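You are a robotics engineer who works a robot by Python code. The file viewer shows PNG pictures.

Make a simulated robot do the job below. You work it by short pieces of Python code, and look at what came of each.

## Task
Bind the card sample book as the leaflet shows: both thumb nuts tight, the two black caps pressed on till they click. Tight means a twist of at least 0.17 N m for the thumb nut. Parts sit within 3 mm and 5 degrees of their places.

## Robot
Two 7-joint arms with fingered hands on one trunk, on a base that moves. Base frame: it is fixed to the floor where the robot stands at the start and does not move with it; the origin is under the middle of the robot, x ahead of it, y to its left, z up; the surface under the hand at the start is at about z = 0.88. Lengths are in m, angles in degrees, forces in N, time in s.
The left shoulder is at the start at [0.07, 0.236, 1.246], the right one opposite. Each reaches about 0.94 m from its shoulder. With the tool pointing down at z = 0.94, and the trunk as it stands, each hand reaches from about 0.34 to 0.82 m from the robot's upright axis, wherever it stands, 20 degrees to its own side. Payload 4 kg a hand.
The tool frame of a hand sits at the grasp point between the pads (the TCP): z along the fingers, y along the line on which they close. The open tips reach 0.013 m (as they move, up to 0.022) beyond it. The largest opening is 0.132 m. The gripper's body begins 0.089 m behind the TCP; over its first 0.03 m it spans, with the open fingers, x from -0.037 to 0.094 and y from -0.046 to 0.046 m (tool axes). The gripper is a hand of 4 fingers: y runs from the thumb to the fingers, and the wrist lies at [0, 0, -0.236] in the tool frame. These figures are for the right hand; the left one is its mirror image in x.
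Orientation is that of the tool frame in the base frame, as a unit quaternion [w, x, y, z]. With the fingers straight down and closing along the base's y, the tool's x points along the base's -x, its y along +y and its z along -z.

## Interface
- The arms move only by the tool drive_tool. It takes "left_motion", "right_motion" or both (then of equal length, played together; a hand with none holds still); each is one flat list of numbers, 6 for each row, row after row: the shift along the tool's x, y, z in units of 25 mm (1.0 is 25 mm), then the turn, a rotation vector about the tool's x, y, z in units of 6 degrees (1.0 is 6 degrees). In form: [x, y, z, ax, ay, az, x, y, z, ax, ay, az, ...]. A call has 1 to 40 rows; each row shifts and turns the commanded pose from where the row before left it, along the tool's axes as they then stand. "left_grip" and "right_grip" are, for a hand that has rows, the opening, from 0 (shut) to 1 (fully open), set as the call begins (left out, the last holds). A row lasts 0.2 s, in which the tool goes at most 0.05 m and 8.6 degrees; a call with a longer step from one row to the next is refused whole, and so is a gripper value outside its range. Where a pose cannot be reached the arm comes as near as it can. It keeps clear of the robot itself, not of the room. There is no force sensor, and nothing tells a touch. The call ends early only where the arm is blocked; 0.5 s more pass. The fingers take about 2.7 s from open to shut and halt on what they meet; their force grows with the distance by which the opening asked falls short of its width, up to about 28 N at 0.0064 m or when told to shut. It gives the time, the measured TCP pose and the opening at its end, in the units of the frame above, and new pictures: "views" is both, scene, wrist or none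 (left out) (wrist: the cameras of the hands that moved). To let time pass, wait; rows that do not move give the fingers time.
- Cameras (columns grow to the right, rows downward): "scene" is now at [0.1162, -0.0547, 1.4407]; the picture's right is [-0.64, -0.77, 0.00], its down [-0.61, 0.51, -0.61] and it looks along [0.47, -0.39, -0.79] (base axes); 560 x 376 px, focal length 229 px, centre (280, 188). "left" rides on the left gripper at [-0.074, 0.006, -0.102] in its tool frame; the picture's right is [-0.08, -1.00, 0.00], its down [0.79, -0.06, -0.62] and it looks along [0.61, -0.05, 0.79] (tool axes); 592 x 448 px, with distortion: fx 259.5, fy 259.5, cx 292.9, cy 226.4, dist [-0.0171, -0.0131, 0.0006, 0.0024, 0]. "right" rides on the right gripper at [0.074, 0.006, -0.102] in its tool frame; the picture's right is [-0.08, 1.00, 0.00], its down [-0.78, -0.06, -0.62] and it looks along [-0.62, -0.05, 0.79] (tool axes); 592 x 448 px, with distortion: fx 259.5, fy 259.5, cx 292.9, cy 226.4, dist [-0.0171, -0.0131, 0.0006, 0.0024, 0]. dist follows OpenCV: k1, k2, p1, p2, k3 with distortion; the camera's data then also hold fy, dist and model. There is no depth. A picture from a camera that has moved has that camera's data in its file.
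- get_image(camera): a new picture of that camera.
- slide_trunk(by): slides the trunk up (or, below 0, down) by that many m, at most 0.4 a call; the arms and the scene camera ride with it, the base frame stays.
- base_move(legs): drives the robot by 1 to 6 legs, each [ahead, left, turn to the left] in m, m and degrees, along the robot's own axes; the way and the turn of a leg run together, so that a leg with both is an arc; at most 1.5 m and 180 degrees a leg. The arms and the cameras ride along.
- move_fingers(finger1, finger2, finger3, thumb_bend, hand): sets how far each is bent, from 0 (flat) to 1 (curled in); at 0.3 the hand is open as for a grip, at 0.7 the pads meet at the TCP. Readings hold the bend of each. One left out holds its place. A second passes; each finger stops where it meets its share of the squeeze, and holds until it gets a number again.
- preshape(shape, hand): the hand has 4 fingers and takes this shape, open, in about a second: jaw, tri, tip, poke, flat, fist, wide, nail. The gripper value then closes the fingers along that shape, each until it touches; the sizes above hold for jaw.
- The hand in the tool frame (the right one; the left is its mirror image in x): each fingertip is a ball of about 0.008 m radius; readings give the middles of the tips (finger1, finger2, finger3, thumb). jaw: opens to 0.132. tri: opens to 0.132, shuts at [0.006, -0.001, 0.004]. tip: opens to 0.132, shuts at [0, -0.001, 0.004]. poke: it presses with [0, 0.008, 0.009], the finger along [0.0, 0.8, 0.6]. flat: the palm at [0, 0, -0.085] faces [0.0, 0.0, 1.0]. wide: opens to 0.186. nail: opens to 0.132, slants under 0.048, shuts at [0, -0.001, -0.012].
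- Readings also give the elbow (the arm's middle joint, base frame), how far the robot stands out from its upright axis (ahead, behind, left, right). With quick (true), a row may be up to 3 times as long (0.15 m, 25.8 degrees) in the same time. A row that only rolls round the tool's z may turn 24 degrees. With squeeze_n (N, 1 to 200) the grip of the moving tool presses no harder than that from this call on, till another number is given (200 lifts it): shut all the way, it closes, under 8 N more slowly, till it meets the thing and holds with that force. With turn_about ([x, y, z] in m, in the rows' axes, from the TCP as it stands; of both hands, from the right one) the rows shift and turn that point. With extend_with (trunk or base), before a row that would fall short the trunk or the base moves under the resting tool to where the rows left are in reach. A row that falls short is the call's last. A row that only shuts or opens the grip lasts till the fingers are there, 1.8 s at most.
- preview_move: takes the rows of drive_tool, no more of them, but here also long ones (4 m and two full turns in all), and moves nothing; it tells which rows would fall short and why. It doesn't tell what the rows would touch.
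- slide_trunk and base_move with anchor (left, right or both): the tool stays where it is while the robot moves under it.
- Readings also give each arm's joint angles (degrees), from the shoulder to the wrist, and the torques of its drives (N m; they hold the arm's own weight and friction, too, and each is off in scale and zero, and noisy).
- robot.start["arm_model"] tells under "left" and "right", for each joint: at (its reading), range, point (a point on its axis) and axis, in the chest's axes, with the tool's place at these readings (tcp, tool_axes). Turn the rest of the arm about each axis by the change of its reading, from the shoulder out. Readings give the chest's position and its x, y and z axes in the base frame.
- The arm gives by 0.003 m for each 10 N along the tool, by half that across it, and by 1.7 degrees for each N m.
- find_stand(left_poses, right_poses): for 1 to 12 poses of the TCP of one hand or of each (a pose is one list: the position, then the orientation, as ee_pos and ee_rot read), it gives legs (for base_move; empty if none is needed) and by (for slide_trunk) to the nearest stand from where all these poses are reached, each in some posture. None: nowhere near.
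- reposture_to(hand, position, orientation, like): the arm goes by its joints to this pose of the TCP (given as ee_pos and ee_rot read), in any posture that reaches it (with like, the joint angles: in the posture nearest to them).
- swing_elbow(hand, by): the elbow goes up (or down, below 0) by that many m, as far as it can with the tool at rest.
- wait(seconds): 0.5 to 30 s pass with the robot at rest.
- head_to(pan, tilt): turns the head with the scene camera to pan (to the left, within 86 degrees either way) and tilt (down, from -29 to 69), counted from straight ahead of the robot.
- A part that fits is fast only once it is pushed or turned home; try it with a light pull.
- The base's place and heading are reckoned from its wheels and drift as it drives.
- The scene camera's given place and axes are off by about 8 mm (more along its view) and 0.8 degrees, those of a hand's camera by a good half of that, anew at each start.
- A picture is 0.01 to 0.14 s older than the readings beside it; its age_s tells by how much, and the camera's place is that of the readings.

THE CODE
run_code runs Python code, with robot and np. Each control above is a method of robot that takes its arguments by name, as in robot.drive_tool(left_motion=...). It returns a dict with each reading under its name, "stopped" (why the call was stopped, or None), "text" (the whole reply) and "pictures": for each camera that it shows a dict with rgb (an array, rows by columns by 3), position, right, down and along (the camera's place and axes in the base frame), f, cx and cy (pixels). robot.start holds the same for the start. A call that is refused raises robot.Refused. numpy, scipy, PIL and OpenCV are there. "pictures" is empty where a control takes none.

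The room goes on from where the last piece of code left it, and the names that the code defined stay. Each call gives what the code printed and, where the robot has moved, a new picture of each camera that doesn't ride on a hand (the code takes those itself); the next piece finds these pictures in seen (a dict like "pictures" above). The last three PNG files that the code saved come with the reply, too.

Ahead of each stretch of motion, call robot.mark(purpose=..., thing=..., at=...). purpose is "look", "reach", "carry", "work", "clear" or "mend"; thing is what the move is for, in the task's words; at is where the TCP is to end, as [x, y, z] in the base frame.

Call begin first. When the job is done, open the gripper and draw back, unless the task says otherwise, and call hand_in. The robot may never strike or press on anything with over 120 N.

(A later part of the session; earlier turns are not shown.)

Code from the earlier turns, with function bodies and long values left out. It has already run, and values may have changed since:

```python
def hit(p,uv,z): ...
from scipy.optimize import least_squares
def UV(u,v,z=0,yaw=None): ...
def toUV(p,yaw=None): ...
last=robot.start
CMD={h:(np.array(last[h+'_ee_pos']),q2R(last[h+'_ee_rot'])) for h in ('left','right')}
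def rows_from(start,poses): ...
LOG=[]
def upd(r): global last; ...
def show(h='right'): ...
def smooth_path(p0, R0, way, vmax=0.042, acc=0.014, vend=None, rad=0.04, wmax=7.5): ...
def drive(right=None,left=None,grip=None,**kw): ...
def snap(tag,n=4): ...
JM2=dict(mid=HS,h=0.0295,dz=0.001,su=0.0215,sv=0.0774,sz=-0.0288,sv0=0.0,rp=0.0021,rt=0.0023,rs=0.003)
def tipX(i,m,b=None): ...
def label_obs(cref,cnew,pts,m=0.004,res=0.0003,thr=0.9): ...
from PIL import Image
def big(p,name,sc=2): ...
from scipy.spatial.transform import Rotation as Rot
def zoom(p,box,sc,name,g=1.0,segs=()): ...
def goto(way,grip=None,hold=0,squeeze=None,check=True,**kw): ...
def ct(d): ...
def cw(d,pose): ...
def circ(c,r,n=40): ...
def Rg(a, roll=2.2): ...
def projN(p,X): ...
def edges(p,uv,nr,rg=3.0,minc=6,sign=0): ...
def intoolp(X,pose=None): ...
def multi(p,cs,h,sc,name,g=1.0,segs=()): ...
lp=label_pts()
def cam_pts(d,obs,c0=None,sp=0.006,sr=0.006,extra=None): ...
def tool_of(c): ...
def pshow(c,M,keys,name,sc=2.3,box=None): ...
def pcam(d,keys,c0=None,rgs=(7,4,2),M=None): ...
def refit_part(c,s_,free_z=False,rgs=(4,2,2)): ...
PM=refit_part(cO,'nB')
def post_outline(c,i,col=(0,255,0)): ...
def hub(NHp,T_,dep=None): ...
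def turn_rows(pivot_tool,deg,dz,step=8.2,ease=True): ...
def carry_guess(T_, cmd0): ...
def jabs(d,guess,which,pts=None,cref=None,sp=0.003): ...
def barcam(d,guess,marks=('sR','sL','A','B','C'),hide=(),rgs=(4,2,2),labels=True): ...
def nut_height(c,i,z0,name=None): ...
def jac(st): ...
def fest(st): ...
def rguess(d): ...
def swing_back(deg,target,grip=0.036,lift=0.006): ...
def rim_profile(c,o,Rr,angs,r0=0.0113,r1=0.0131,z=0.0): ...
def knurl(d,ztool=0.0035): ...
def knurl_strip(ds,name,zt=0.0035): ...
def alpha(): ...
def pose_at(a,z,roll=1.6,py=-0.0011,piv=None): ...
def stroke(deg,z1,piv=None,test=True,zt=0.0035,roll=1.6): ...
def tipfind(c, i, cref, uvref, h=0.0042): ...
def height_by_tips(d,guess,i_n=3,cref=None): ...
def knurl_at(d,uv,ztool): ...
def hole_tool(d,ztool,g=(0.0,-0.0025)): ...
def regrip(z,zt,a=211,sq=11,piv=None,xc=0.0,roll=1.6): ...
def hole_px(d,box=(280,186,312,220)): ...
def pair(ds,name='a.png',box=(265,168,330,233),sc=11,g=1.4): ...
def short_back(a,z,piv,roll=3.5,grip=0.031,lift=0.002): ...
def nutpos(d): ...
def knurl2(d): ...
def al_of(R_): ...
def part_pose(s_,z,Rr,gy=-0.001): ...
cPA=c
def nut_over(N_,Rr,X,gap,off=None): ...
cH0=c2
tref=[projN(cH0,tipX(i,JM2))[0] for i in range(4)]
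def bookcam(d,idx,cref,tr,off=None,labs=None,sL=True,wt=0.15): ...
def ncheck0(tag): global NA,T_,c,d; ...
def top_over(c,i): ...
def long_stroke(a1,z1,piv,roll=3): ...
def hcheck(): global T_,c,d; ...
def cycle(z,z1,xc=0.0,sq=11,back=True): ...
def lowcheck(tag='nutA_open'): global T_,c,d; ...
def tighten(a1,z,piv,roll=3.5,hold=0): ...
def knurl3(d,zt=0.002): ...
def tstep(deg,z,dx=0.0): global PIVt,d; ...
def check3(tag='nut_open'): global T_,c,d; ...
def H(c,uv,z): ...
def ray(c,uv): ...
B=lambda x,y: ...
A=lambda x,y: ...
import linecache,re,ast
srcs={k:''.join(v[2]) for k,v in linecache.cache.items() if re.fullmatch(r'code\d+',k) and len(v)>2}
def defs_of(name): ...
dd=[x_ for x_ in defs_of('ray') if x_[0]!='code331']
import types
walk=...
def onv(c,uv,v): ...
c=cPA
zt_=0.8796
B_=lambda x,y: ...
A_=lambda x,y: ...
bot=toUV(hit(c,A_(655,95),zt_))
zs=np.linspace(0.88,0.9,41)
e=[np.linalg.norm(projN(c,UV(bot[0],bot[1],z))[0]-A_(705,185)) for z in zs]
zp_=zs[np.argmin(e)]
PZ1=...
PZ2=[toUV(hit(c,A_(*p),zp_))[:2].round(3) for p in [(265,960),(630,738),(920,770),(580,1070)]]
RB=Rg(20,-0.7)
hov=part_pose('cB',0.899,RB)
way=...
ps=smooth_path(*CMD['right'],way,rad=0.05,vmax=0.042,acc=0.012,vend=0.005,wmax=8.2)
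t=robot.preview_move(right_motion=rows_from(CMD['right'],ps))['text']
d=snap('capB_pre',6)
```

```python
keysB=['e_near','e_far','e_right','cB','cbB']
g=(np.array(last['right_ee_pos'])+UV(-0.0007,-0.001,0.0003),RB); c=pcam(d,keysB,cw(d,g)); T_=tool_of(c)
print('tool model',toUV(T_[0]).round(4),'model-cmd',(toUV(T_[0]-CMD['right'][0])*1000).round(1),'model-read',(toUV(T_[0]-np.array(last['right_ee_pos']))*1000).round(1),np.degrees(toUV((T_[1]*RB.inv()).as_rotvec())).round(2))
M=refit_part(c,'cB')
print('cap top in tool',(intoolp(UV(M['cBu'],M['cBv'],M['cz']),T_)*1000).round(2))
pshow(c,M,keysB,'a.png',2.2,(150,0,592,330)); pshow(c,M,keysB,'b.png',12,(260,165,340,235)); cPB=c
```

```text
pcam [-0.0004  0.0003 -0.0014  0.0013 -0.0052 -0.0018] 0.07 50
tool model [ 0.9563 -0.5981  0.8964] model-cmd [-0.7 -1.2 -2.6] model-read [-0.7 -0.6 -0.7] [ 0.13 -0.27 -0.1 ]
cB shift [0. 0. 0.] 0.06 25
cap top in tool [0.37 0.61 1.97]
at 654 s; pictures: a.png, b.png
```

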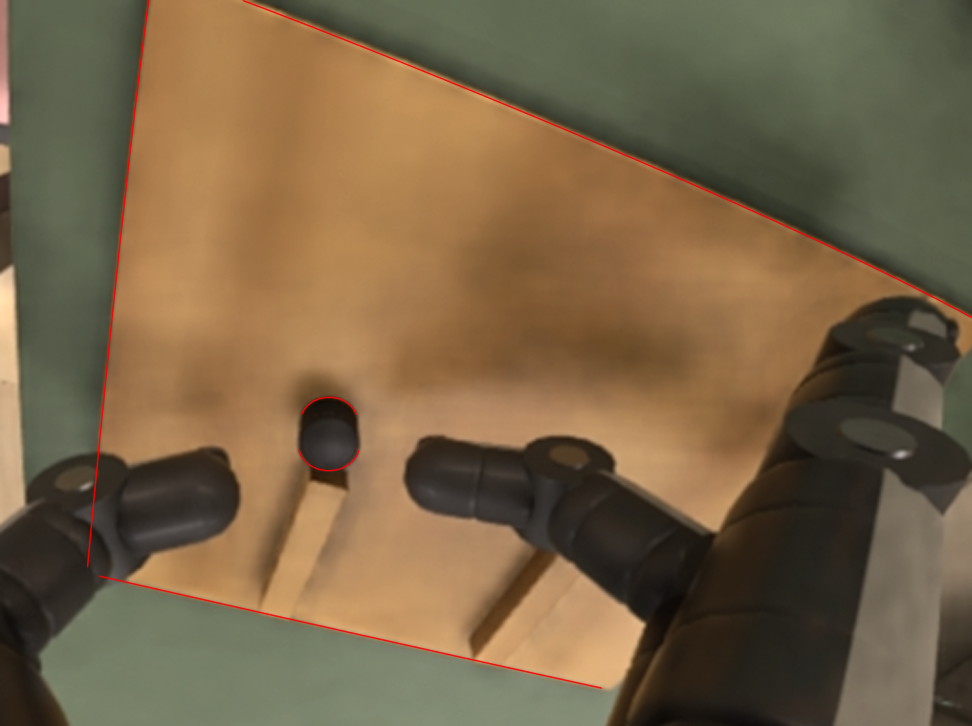

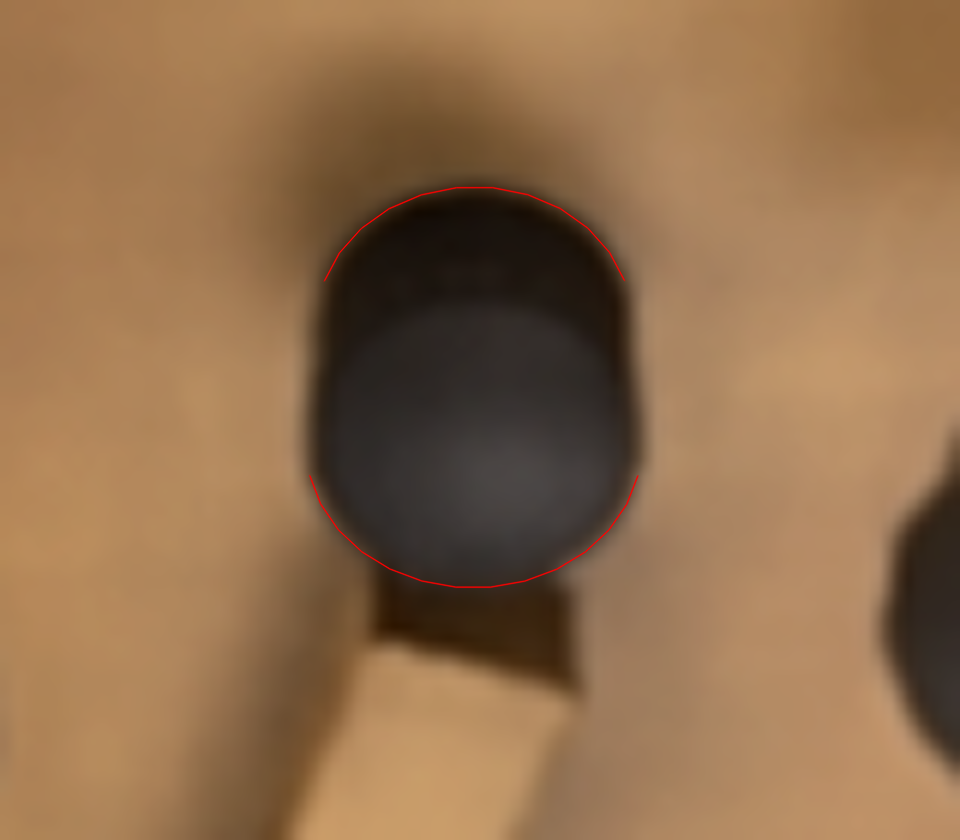

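```python
p0,Rc=CMD['right']; p1=p0+Rc.apply([0.0003,0.0021,0]); p1[2]=0.8838
drive([(p0+(p1-p0)*np.array([b2,b2,b]),Rc) for b,b2 in ((0.2,0.4),(0.5,0.8),(0.78,1),(0.94,1),(1,1))]); show(); print(last['right_joint torques'])
def cstate(tag,s_,keys):
    global d,c,T_
    d=snap(tag,6); g=(np.array(last['right_ee_pos'])+UV(-0.0007,-0.0008,-0.0005),CMD['right'][1]); c=pcam(d,keys,cw(d,g)); T_=tool_of(c); M=refit_part(c,s_)
    top=intoolp(UV(M[s_+'u'],M[s_+'v'],M['cz']),T_); ft=last['right_fingertips']
    print('tool z %.4f'%T_[0][2],'cap top in tool',(top*1000).round(2),'balls over board',[round(1000*((T_[0]+T_[1].apply(t))[2]-PM['bz']),1) for t in ft],ft)
    pshow(c,M,keys,'b.png',7,(210,160,390,280)); return top
top=cstate('capB_open','cB',keysB)
```

```text
t 656.3 right uvz [ 0.9539 -0.5953  0.8828] err mm [-2.  -0.2 -1. ] deg [-0.    0.05  0.26] w 0.0328 j [72.8, 47.2, -113.1, 54.6, -53.7, 9.0, 12.6]
[20.73, 2.35, 6.07, -0.62, -0.07, 0.21, 0.06]
pcam [ 0.0007 -0.0001 -0.0001  0.003  -0.009   0.0056] 0.1 54
cB shift [ 0.04 -0.04  0.  ] 0.07 25
tool z 0.8828 cap top in tool [ -0.22  -2.95 -11.58] balls over board [np.float64(7.9), np.float64(9.4), np.float64(9.2), np.float64(11.4)] [[0.0224, 0.1011, -0.011], [0.0001, 0.0238, -0.0115], [-0.0232, 0.1038, -0.0119], [-0.0002, -0.0258, -0.0129]]
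at 656 s; pictures: scene, b.png
```

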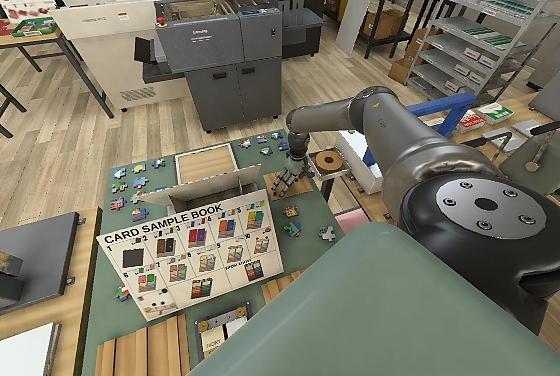

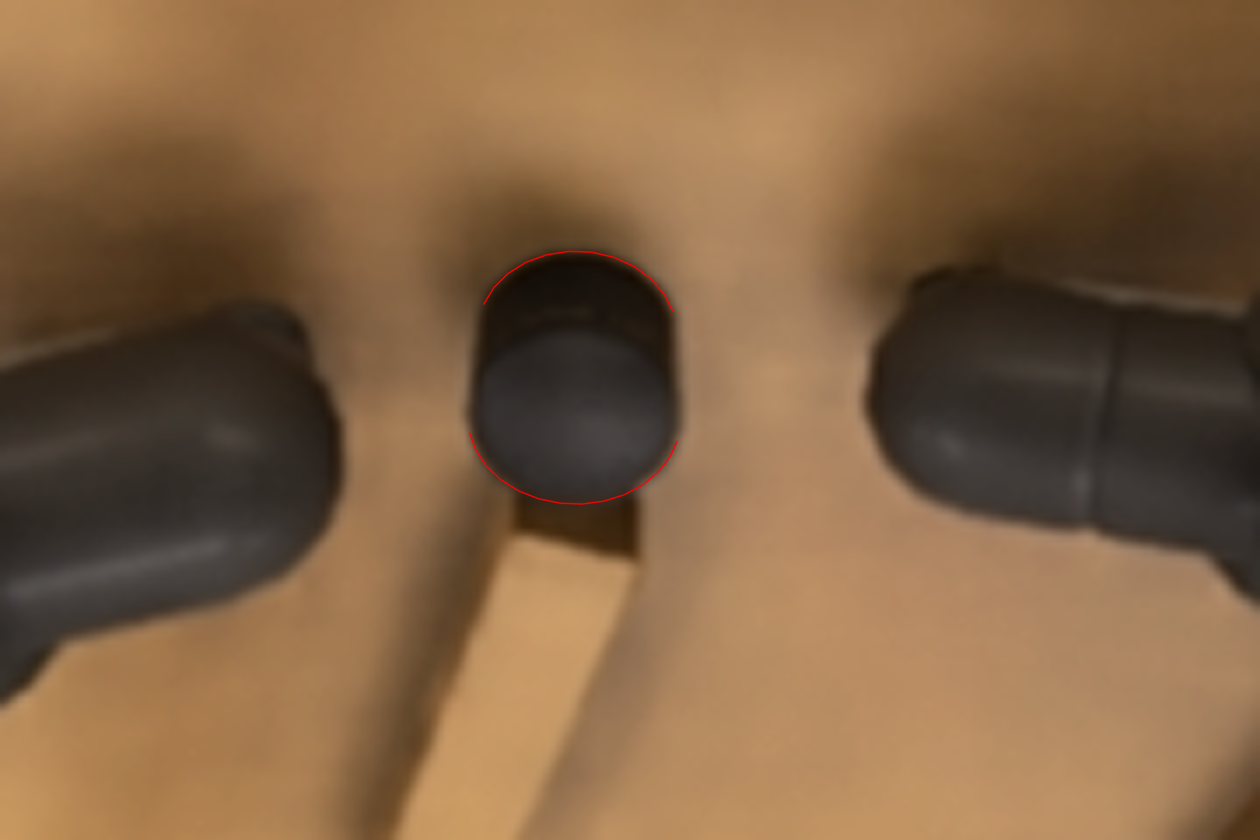

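```python
drive([CMD['right']],None,0.0,squeeze_n=4); show(); print(last['right_fingertips'],last['right_bend'],last['right_joint torques'])
d=snap('capB_grip',6); zoom(d['p'],(230,175,360,265),9,'b.png',1.8)
```

```text
t 658.2 right uvz [ 0.9543 -0.594   0.8846] err mm [-1.6  1.1  0.8] deg [0.33 0.15 0.26] w 0.0092 j [72.8, 47.2, -113.0, 54.3, -53.7, 9.5, 12.4]
[[0.0221, 0.0969, -0.0069], [-0.0003, 0.01, -0.0109], [-0.0231, 0.0965, -0.0071], [-0.0002, -0.0173, -0.0124]] [0.07, 0.73, 0.07, 0.55] [19.53, 3.42, 5.47, -0.86, -0.06, -0.24, 0.06]
at 658 s; pictures: scene, b.png
```

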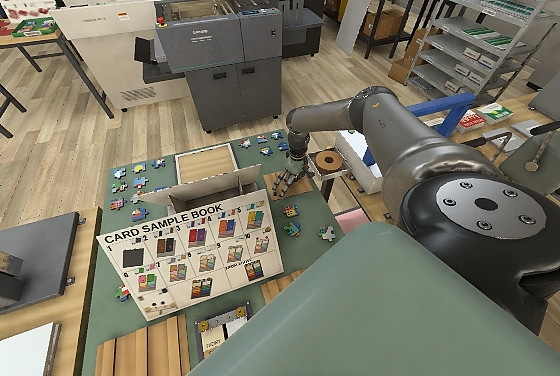

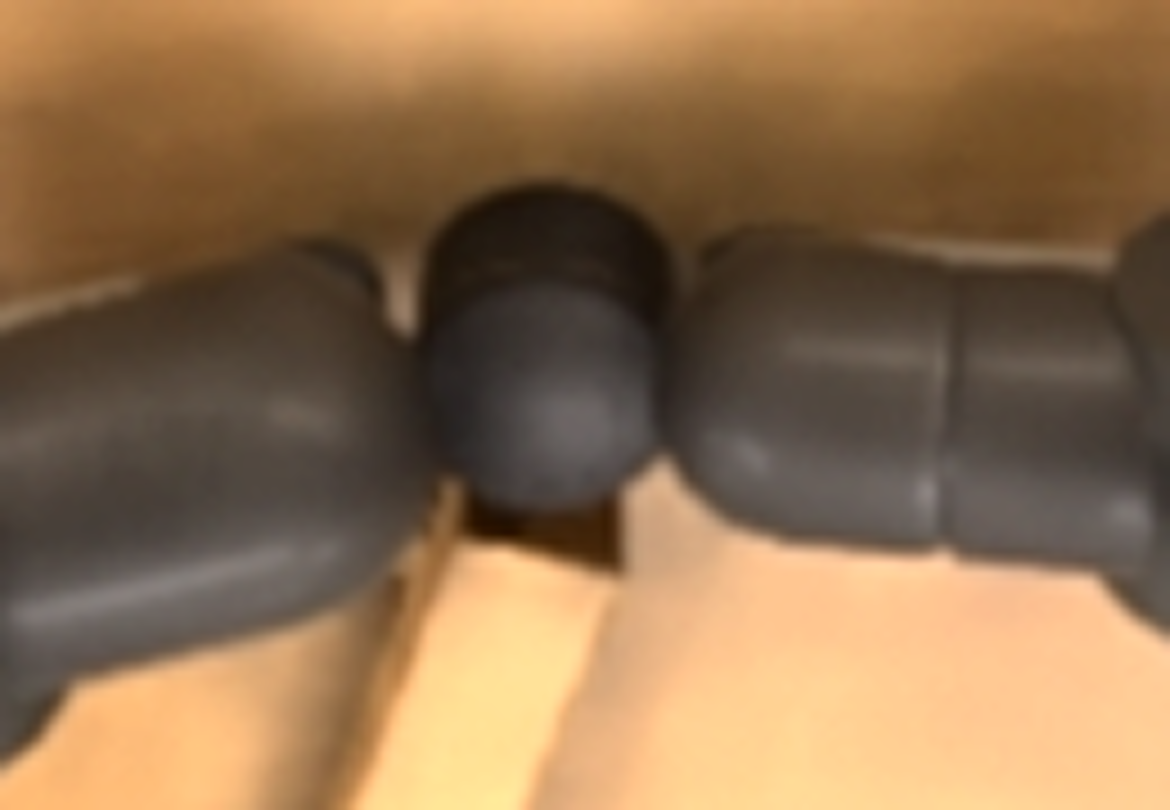

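```python
robot.mark(purpose='carry',thing='black cap',at=[float(x_) for x_ in UV(0.541,-0.19,0.912)])
p0,Rc=CMD['right']
drive([(p0+UV(du,dv,z),Rc) for du,dv,z in ((0,0,0.002),(0,0,0.007),(0,0,0.014),(0,0,0.021),(-0.001,0,0.026))]); show(); print(last['right_fingertips'],last['right_bend'])
d=snap('capB_lift',8); zoom(d['p'],(230,175,360,265),9,'b.png',1.8)
```

```text
t 659.7 right uvz [ 0.954  -0.5943  0.9094] err mm [-0.9  0.7 -0.4] deg [-0.    0.05  0.26] w 0.0084 j [75.8, 49.9, -112.2, 59.1, -56.6, 7.4, 13.1]
[[0.0234, 0.09, -0.0016], [-0.0003, 0.01, -0.0109], [-0.0224, 0.0874, -0.0009], [-0.0002, -0.0173, -0.0124]] [0.13, 0.73, 0.15, 0.55]
at 660 s; pictures: scene, b.png
```

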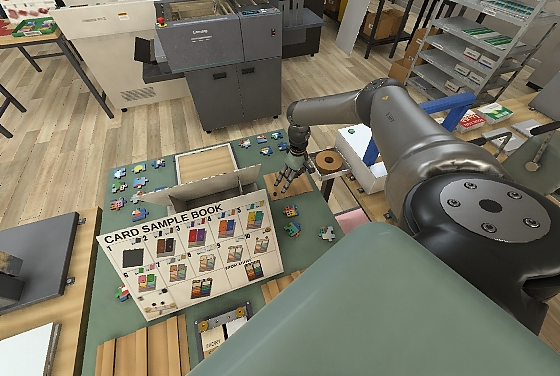

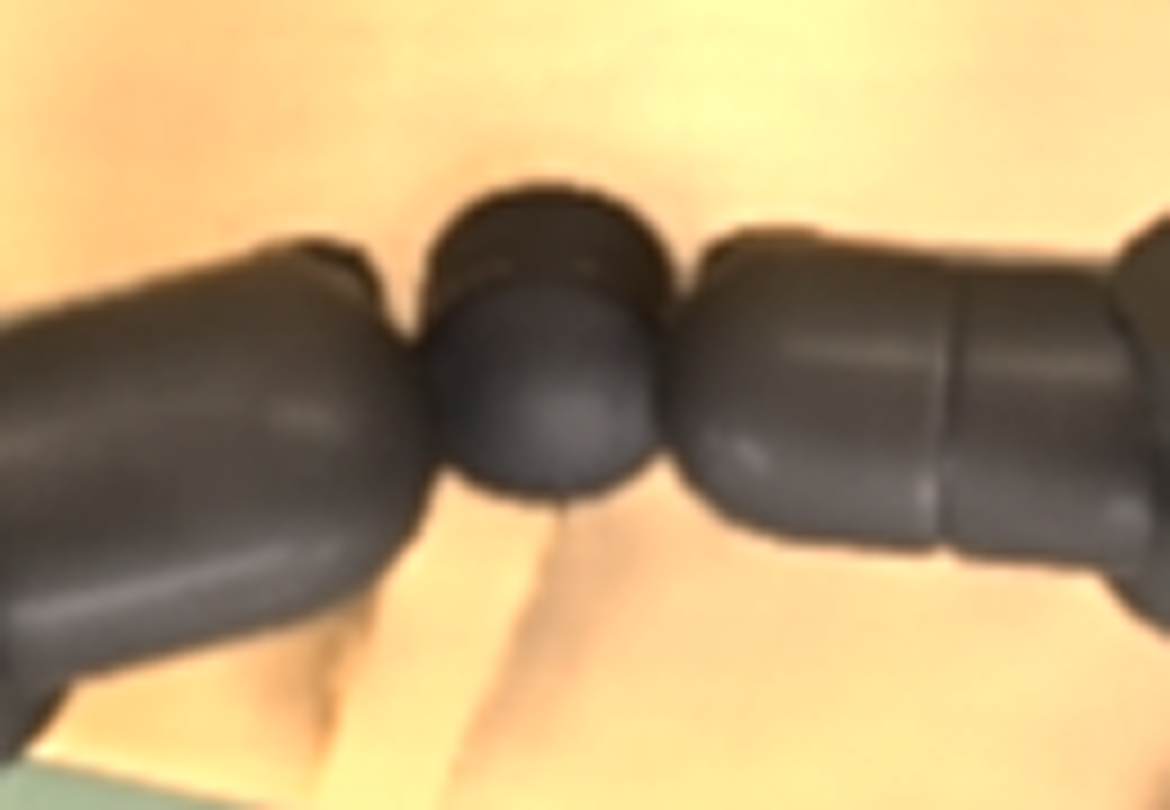

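```python
dg=[x_ for x_ in LOG if x_['tag']=='capB_grip'][-1]; dl=LOG[-1]
g=(np.array(dg['st']['right_ee_pos'])+UV(-0.0007,-0.0008,-0.0005),RB); cg=pcam(dg,['e_near','e_far','e_right'],cw(dg,g)); Tg=tool_of(cg); print('tool z at grip',Tg[0][2])
CR=PM['cr']; CHT=PM['cz']-PM['bz']; print(CR,CHT)
def cap_curves(c,o,Rr):
    # o: centre of the underside, Rr: z up
    dc=Rr.inv().apply(c['position']-o); a0=np.arctan2(dc[1],dc[0]); P=[];N=[];K=[]
    for lo,hi,n,z,k in [(-80,80,22,0,0),(135,225,12,CHT,1)]:
        a=a0+np.radians(np.linspace(lo,hi,n)); nn=np.c_[np.cos(a),np.sin(a),0*a]; P.append(CR*nn+[0,0,z]);N.append(nn);K+=[k]*n
    return np.vstack(P),np.vstack(N),np.array(K)
def fit_cap(d,prev,zs=0.0004,ts=4,rgs=(4,2,2),use=(0,1),name=None):
    c=ct(d); o,Rr=np.array(prev[0]),prev[1]; o0=o.copy(); R00=Rr
    for rg in rgs:
        P,N,K=cap_curves(c,o,Rr); uv=projN(c,o+Rr.apply(P)); t_=projN(c,o+Rr.apply(P+1e-4*np.cross([0,0,1],N)))-uv; nr=np.c_[t_[:,1],-t_[:,0]]; nr/=np.linalg.norm(nr,axis=1)[:,None]
        nr*=np.sign(((projN(c,o+Rr.apply(P+1e-4*N))-uv)*nr).sum(1))[:,None]
        E,ok=edges(c,uv,nr,rg,minc=4,sign=1); ok&=np.isin(K,use)
        def f(x):
            Rn_=Rr*Rot.from_rotvec(np.r_[x[3:5],0]); oo=o+x[:3]
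            return np.r_[((projN(c,oo+Rn_.apply(P))-E)*nr).sum(1)[ok],np.degrees((R00.inv()*Rn_).as_rotvec())[:2]/ts*0.4,(oo[2]-o0[2])/zs*0.4]
        so=least_squares(f,np.zeros(5),x_scale=[1e-3]*3+[1e-2]*2,loss='soft_l1',f_scale=0.3)
        o=o+so.x[:3]; Rr=Rr*Rot.from_rotvec(np.r_[so.x[3:5],0])
    ax_=Rr.apply([0,0,1]); print(d['tag'],'cap underside in tool',(o*1000).round(2),'axis tool',np.degrees(ax_[:2]).round(1),'res',np.median(np.abs(so.fun[:-3])).round(2),[int(ok[K==k].sum()) for k in (0,1)])
    if name: zoom(c,(250,175,335,250),12,name,1.5,[(o+Rr.apply(circ((0,0,z),CR)),col) for z,col in ((0,(0,255,0)),(CHT,(255,0,0)))])
    return o,Rr
o0=intoolp(UV(PM['cBu'],PM['cBv'],PM['bz']),Tg); o0[1]=-0.0034; R0_=Tg[1].inv()*Rot.from_euler('z',0); print(o0*1000)
CB0=fit_cap(dg,(o0,R0_),zs=0.0001,ts=0.5,use=(0,)); CB=fit_cap(dl,CB0,name='b.png')
```

```text
pcam [ 0.0006  0.0005  0.0004  0.005  -0.0005 -0.0009] 0.06 26
tool z at grip 0.8845263829396188
0.006855539790989722 0.009814976965697442
[-0.1748 -3.4    -0.034 ]
capB_grip cap underside in tool [-0.77 -3.67 -0.04] axis tool [-0.1 -0.4] res 0.1 [22, 0]
capB_lift cap underside in tool [-0.55 -3.6  -0.38] axis tool [-1.8 -0.4] res 0.08 [22, 12]
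at 660 s; pictures: b.png
```

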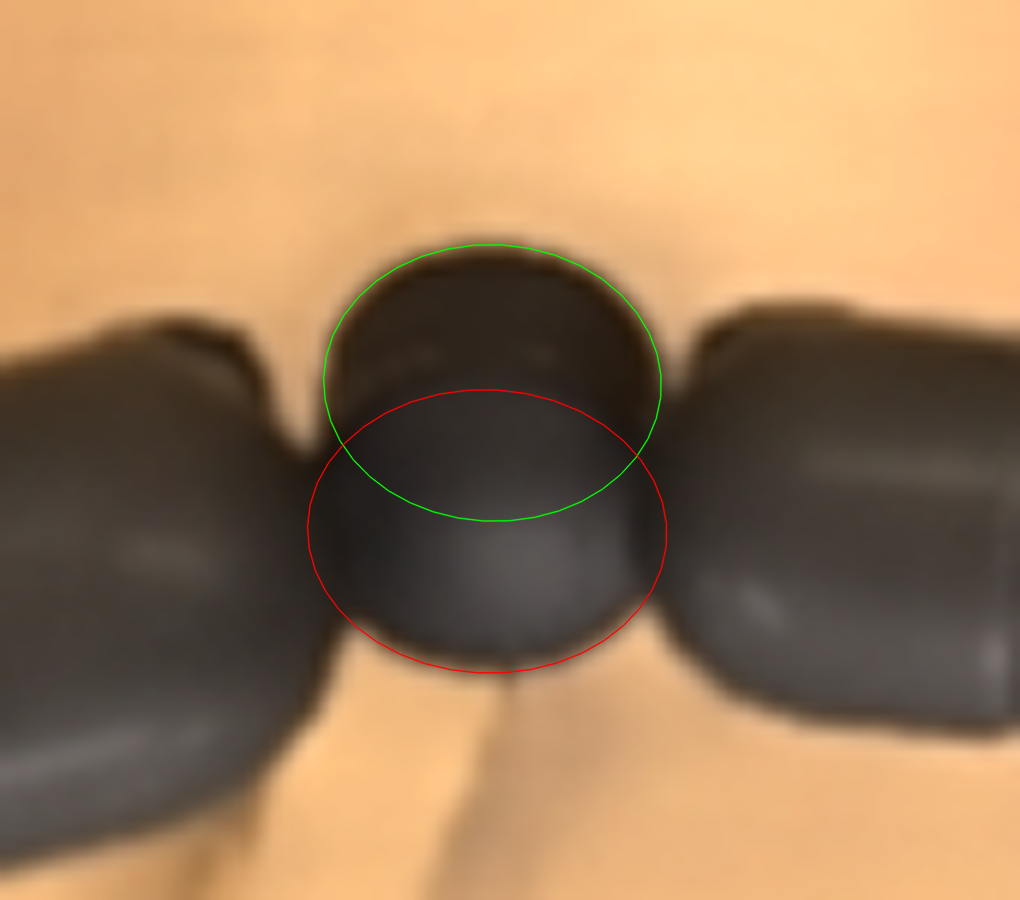

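```python
CB=(np.array([-0.0004,-0.0036,-0.0006]),CB[1]); RC=Rg(103,-0.7); PT1=tipX(1,JM2); PT2=tipX(2,JM2); print(toUV(PT1),toUV(PT2))
OFF1=UV(0.0022,-0.0022,-0.0015)
def cap_over(C_,Rr,X,gap,off): return (X+[0,0,gap]-Rr.apply(C_[0])-off,Rr)
hov=cap_over(CB,RC,PT1,0.017,OFF1); print(toUV(hov[0]))
way=[(UV(0.915,-0.597,0.938),Rg(28,-0.7)),(UV(0.80,-0.59,0.95),Rg(56,-0.7)),(UV(0.65,-0.545,0.952),Rg(90,-0.7)),(UV(0.555,-0.43,0.953),Rg(102,-0.7)),(UV(0.54,-0.30,0.953),RC),(hov[0]+UV(0,-0.012,0.008),RC),hov]
goto(way,rad=0.05,vmax=0.04,acc=0.01,vend=0.005,wmax=8)
d=snap('capB_hov',8); CBh=fit_cap(d,CB,name='b.png'); big(d['p'],'a.png',2); print(last['right_fingertips'])
```

```text
[ 0.5442 -0.1928  0.9176] [ 0.5444 -0.227   0.9176]
[ 0.5386 -0.1917  0.9354]
t 665.3 right uvz [ 0.5381 -0.1929  0.9324] err mm [-0.5 -1.2 -3. ] deg [ 0.08 -0.01  0.46] w 0.0089 j [76.7, 0.7, -117.1, 109.4, -68.6, -22.1, 24.5]
capB_hov cap underside in tool [-0.39 -3.38 -0.48] axis tool [ 0.4 -1.4] res 0.14 [22, 10]
[[0.0234, 0.09, -0.0016], [0.0001, 0.0107, -0.0111], [-0.023, 0.0937, -0.0054], [-0.0002, -0.0173, -0.0124]]
at 665 s; pictures: scene, b.png, a.png
```

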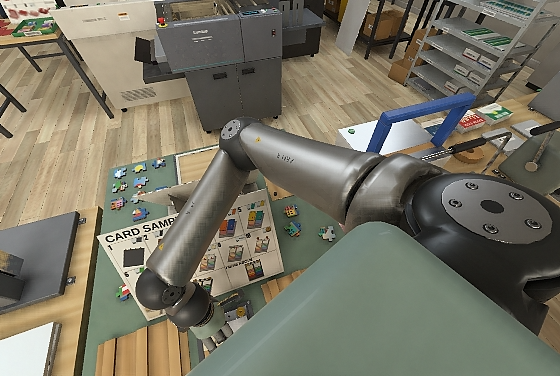

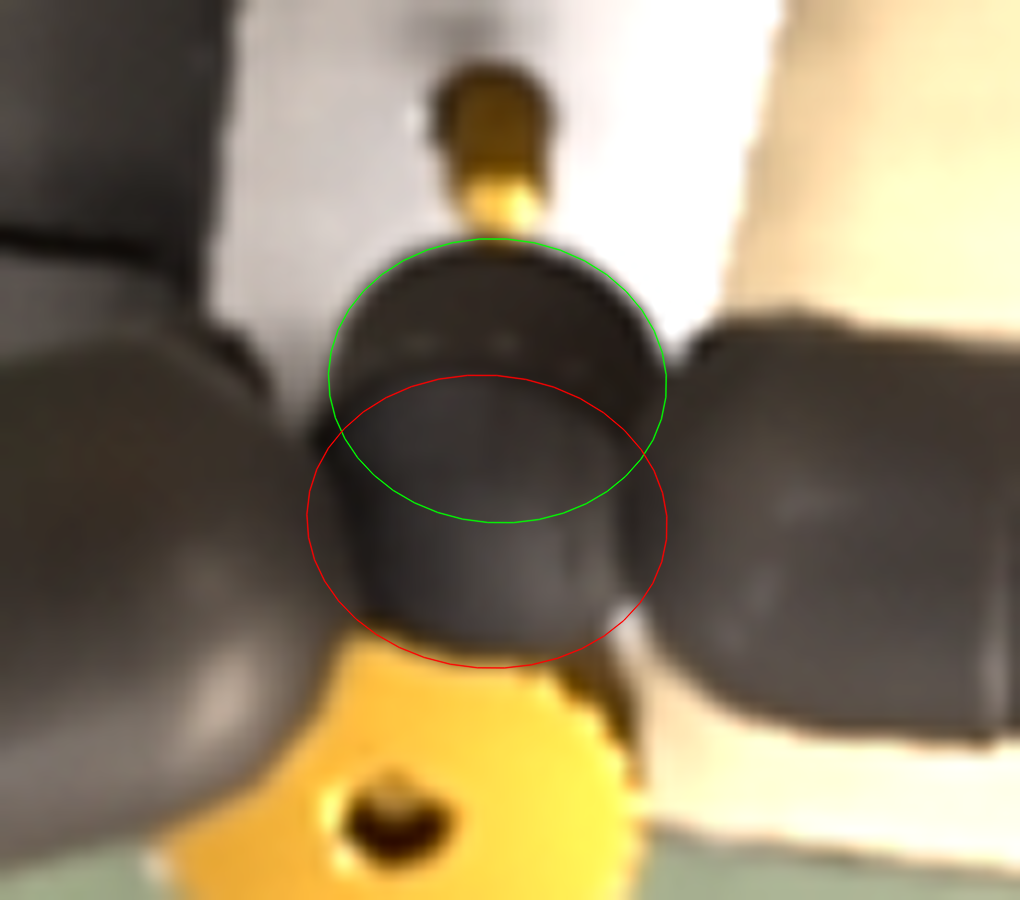

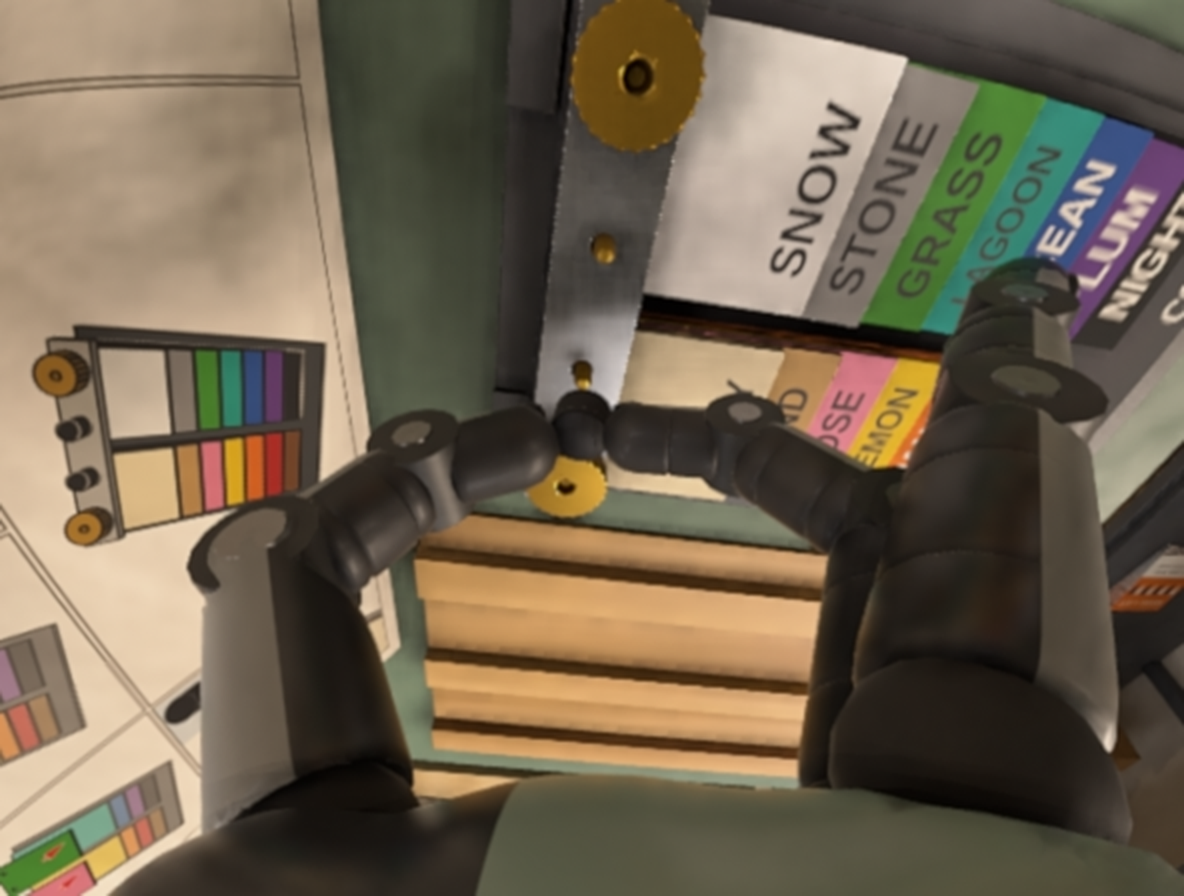

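```python
NZ=0.9211
def nuthole(c,i):
    X=np.r_[tipX(i,JM2)[:2],NZ]; g_=projN(c,X)[0]
    if not(15<g_[0]<577 and 9<g_[1]<430): return None
    a=np.radians(np.arange(0,360,15)); nn=np.c_[np.cos(a),np.sin(a),0*a]; sh=np.zeros(2); Es=None
    # outer rim where it stands against other things, seen from above
    for rg in (4,2,2):
        P=X+0.00265*nn; uv=projN(c,P)+sh; nr=projN(c,X+0.0027*nn)+sh-uv; nr/=np.linalg.norm(nr,axis=1)[:,None]
        E,ok=edges(c,uv,nr,min(rg,3),minc=4,sign=1)
        if ok.sum()<10: return None
        so=least_squares(lambda x:((uv+x[:2]+nr*x[2]-E)*nr).sum(1)[ok],np.zeros(3),loss='soft_l1',f_scale=0.3); sh=sh+so.x[:2]
    return X,g_+sh
def capcam(d,posts,nuts,cref,off,tr=None,cr=None):
    g=(np.array(d['st']['right_ee_pos'])+off,CMD['right'][1]); c0=cw(d,g); c=c0
    for it in range(3):
        ob=[(X,uv,1/0.5) for k,X,uv in label_obs(cref,c,lp,m=0.003,thr=0.88)]; nl=len(ob)
        for i in posts:
            uv,sc=tipfind(c,i,cr or cH0,(tr or tref)[i])
            if sc>0.6: ob.append((tipX(i,JM2),uv,1/0.3))
        if it:
            for i in nuts:
                q=nuthole(c,i)
                if q: ob.append((q[0],q[1],1/0.3))
        c,x,rs=cam_pts(d,ob,c0=c0,sp=0.002,sr=0.005)
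    T_=tool_of(c); print('capcam',nl,len(ob),rs[nl:].round(1).tolist(),np.abs(rs[:nl]).max().round(2) if nl else '', 'model-read',(toUV(T_[0]-np.array(d['st']['right_ee_pos']))*1000).round(1),'model-cmd',(toUV(T_[0]-CMD['right'][0])*1000).round(1),np.degrees(toUV((T_[1]*CMD['right'][1].inv()).as_rotvec())).round(2)); return c,T_
c,T_=capcam(d,(2,),(0,3),cH0,UV(0.003,-0.002,0))
und=T_[0]+T_[1].apply(CBh[0]); print('underside-tip',(toUV(und-PT1)*1000).round(2),'tool',(T_[1].inv().apply(und-PT1)*1000).round(2))
sg=sum([post_outline(c,i) for i in (1,2)],[])+[(circ(np.r_[tipX(i,JM2)[:2],NZ],r_),(0,255,0)) for i in (0,3) for r_ in (0.00265,0.0121)]
multi(c,[projN(c,tipX(i,JM2)-[0,0,0.002])[0] for i in (1,2)],14,20,'b.png',1.1,sg); zoom(c,(240,0,370,270),4.5,'a.png',1.1,sg)
```

```text
capcam 15 18 [[-2.2, 4.5], [0.7, -0.1], [-0.2, -0.1]] 3.23 model-read [ 2.9 -1.9  0.7] model-cmd [ 2.4 -3.  -2.3] [-0.21 -0.28  0.38]
underside-tip [-0.04 -0.88 16.07] tool [  0.93  -0.02 -16.07]
at 665 s; pictures: b.png, a.png
```

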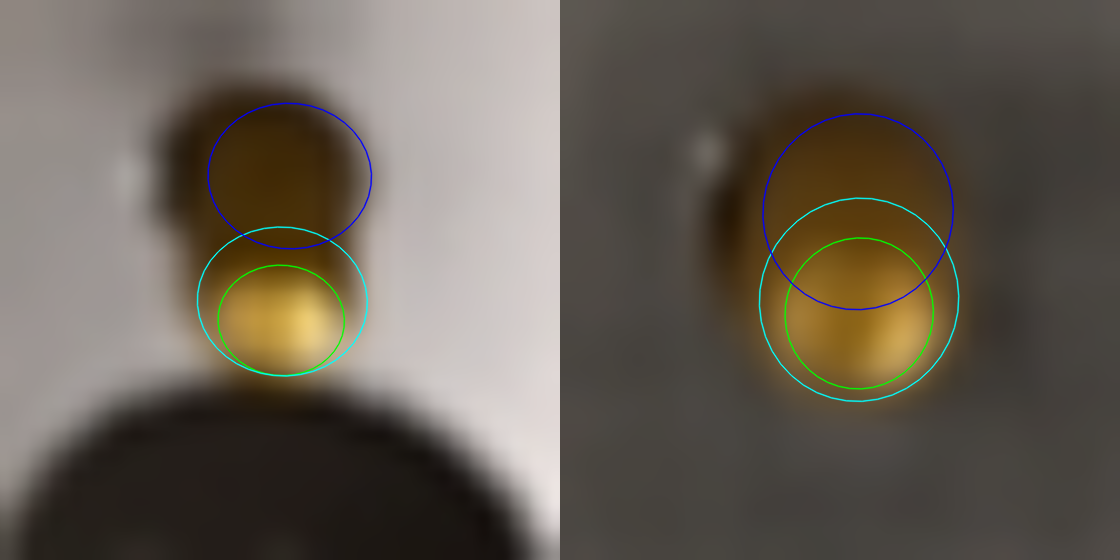

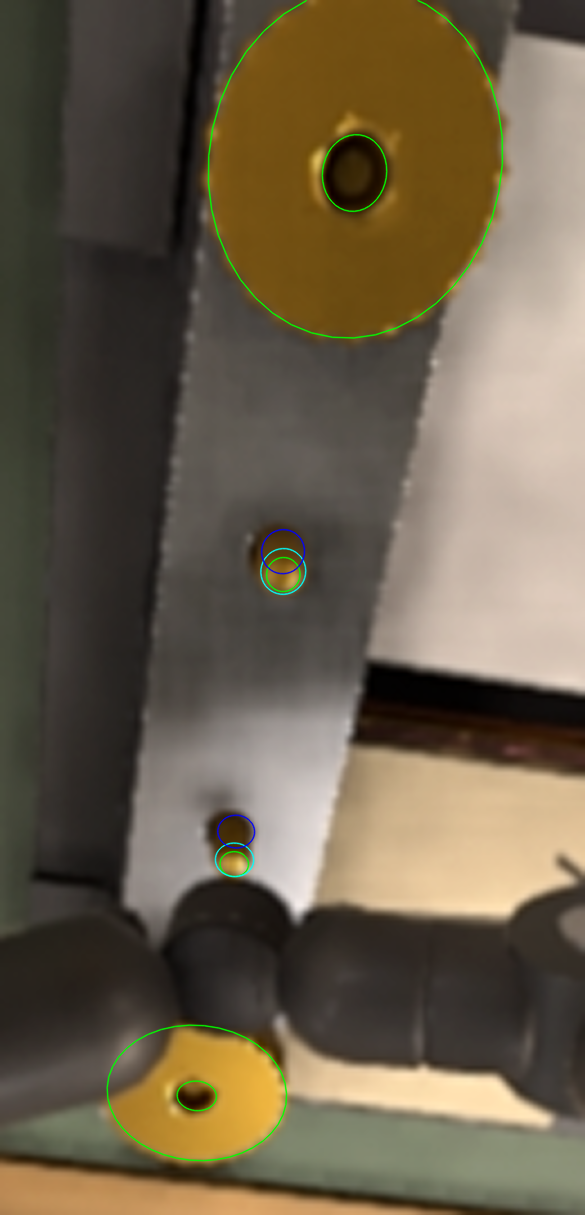

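```python
cC1=c; trC=[projN(c,tipX(i,JM2))[0] for i in range(4)]
PT1r=PT1+UV(0.0002,0,0)
p0,Rc=CMD['right']; p1=p0+UV(0.0002,0.0006,-0.0132)
drive([(p0+(p1-p0)*np.array([b2,b2,b]),Rc) for b,b2 in ((0.2,0.4),(0.55,0.8),(0.85,1),(1,1))]); show()
def capcheck(tag,C_,X,posts,nuts,cref,tr,use=(0,1),zs=0.0004):
    global d,c,T_
    d=snap(tag,8); Cn=fit_cap(d,C_,name='b.png',use=use,zs=zs); c,T_=capcam(d,posts,nuts,cref,UV(0.003,-0.002,0.0003),tr,cref)
    und=T_[0]+T_[1].apply(Cn[0]); print('underside-tip',(toUV(und-X)*1000).round(2),'tool',(T_[1].inv().apply(und-X)*1000).round(2),'tilt uv',np.degrees(toUV((T_[1]*Cn[1]).apply([0,0,1]))[:2]).round(1),last['right_joint torques'],last['right_fingertips'])
    return Cn
CBn=capcheck('capB_over',CBh,PT1r,(2,),(3,),cC1,trC)
```

```text
t 666.6 right uvz [ 0.5373 -0.193   0.9215] err mm [-1.5 -1.9 -0.7] deg [ 0.08 -0.01  0.46] w 0.0089 j [75.3, 0.5, -118.1, 107.8, -67.4, -23.1, 23.2]
capB_over cap underside in tool [-0.48 -3.37 -0.44] axis tool [ 2.5 -3. ] res 0.15 [19, 7]
capcam 12 14 [[0.1, 0.3], [0.0, -0.1]] 0.19 model-read [ 2.8 -2.4 -0.8] model-cmd [ 1.3 -4.2 -1.5] [-0.1  -0.39  0.42]
underside-tip [-1.19 -1.36  3.67] tool [ 1.06  1.41 -3.7 ] tilt uv [ 2.4 -1.8] [17.03, -2.82, 7.73, 4.54, -0.08, 0.03, 0.14] [[0.0234, 0.09, -0.0016], [0.0001, 0.0107, -0.0111], [-0.023, 0.0937, -0.0054], [-0.0002, -0.0173, -0.0124]]
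at 667 s; pictures: scene, b.png
```

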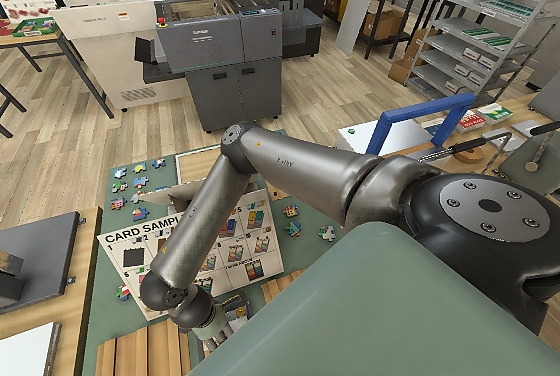

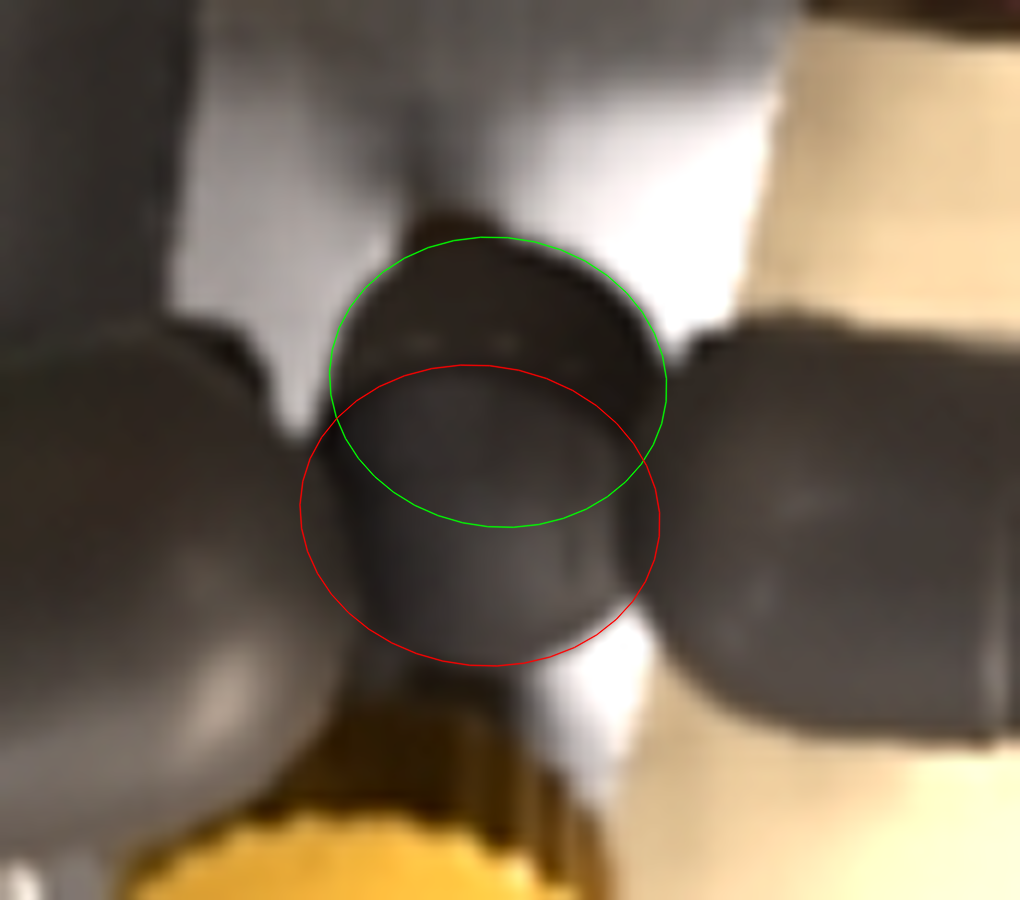

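```python
p0,Rc=CMD['right']; sh=UV(0.0009,0.0011,0)
drive([(p0+sh+[0,0,-0.0007],Rc),(p0+sh+[0,0,-0.002],Rc)]); show()
CBn=capcheck('capB_over2',CBh,PT1r,(2,),(3,),cC1,trC,use=(0,),zs=0.0002)
```

```text
t 667.3 right uvz [ 0.5376 -0.1924  0.92  ] err mm [-2.1 -2.4 -0.2] deg [-0.02  0.05  0.46] w 0.0089 j [75.2, 0.4, -118.2, 107.3, -67.3, -23.0, 22.8]
capB_over2 cap underside in tool [-0.5  -3.35 -0.47] axis tool [ 4.1 -3.1] res 0.09 [19, 0]
capcam 10 12 [[0.1, 0.3], [-0.0, -0.0]] 0.16 model-read [ 3.4 -1.7 -0.4] model-cmd [ 1.3 -4.1 -0.6] [-0.09 -0.37  0.44]
underside-tip [-0.33 -0.09  2.59] tool [ 0.02  0.29 -2.59] tilt uv [ 3.  -3.3] [16.61, -2.89, 7.77, 4.22, 0.06, 0.01, 0.09] [[0.0234, 0.09, -0.0016], [0.0001, 0.0107, -0.0111], [-0.023, 0.0937, -0.0054], [-0.0002, -0.0173, -0.0124]]
at 667 s; pictures: scene, b.png
```

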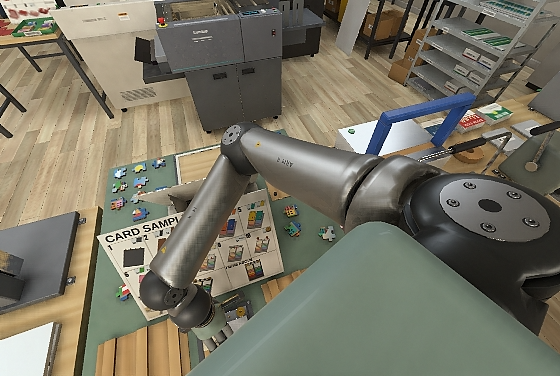

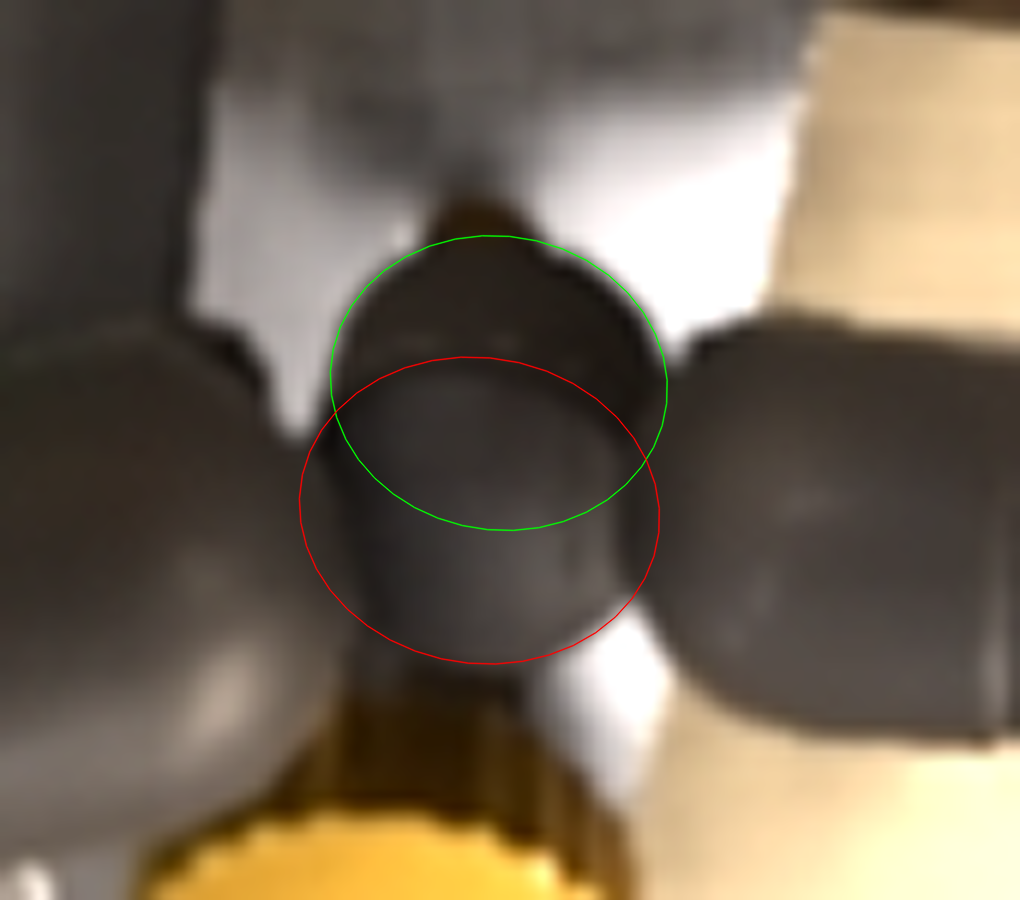

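```python
p0,Rc=CMD['right']; sh=UV(0.0004,0.0002,0)
drive([(p0+sh*b2+[0,0,z],Rc) for z,b2 in ((-0.0015,0.6),(-0.0035,1),(-0.0058,1))]); show()
CBn=capcheck('capB_on',CBh,PT1r,(2,),(3,),cC1,trC,use=(0,),zs=0.0002)
ims=[]
for d_ in (LOG[-2],LOG[-1]):
    zoom(d_['p'],(255,180,330,245),9,'a.png',2.2); ims.append(np.array(Image.open('a.png').convert('RGB')))
Image.fromarray(np.hstack(ims)).save('a.png')
```

```text
t 668.2 right uvz [ 0.538  -0.1913  0.9139] err mm [-2.  -1.5 -0.5] deg [-0.02  0.05  0.3 ] w 0.0089 j [74.7, 0.2, -118.5, 106.3, -66.8, -23.3, 22.1]
capB_on cap underside in tool [-0.41 -3.45 -0.47] axis tool [ 1.9 -0.9] res 0.11 [18, 0]
capcam 7 9 [[0.0, 0.3], [0.0, -0.0]] 0.2 model-read [ 3.1 -2.1  0.8] model-cmd [ 1.1 -3.5  0.3] [-0.02 -0.33  0.41]
underside-tip [ 0.04  0.55 -2.35] tool [-0.53 -0.12  2.36] tilt uv [ 0.3 -1.8] [16.23, -3.76, 7.63, 4.18, 0.06, 0.02, 0.07] [[0.0234, 0.09, -0.0016], [0.0001, 0.0107, -0.0111], [-0.023, 0.0937, -0.0054], [-0.0002, -0.0173, -0.0124]]
at 668 s; pictures: scene, b.png, a.png
```

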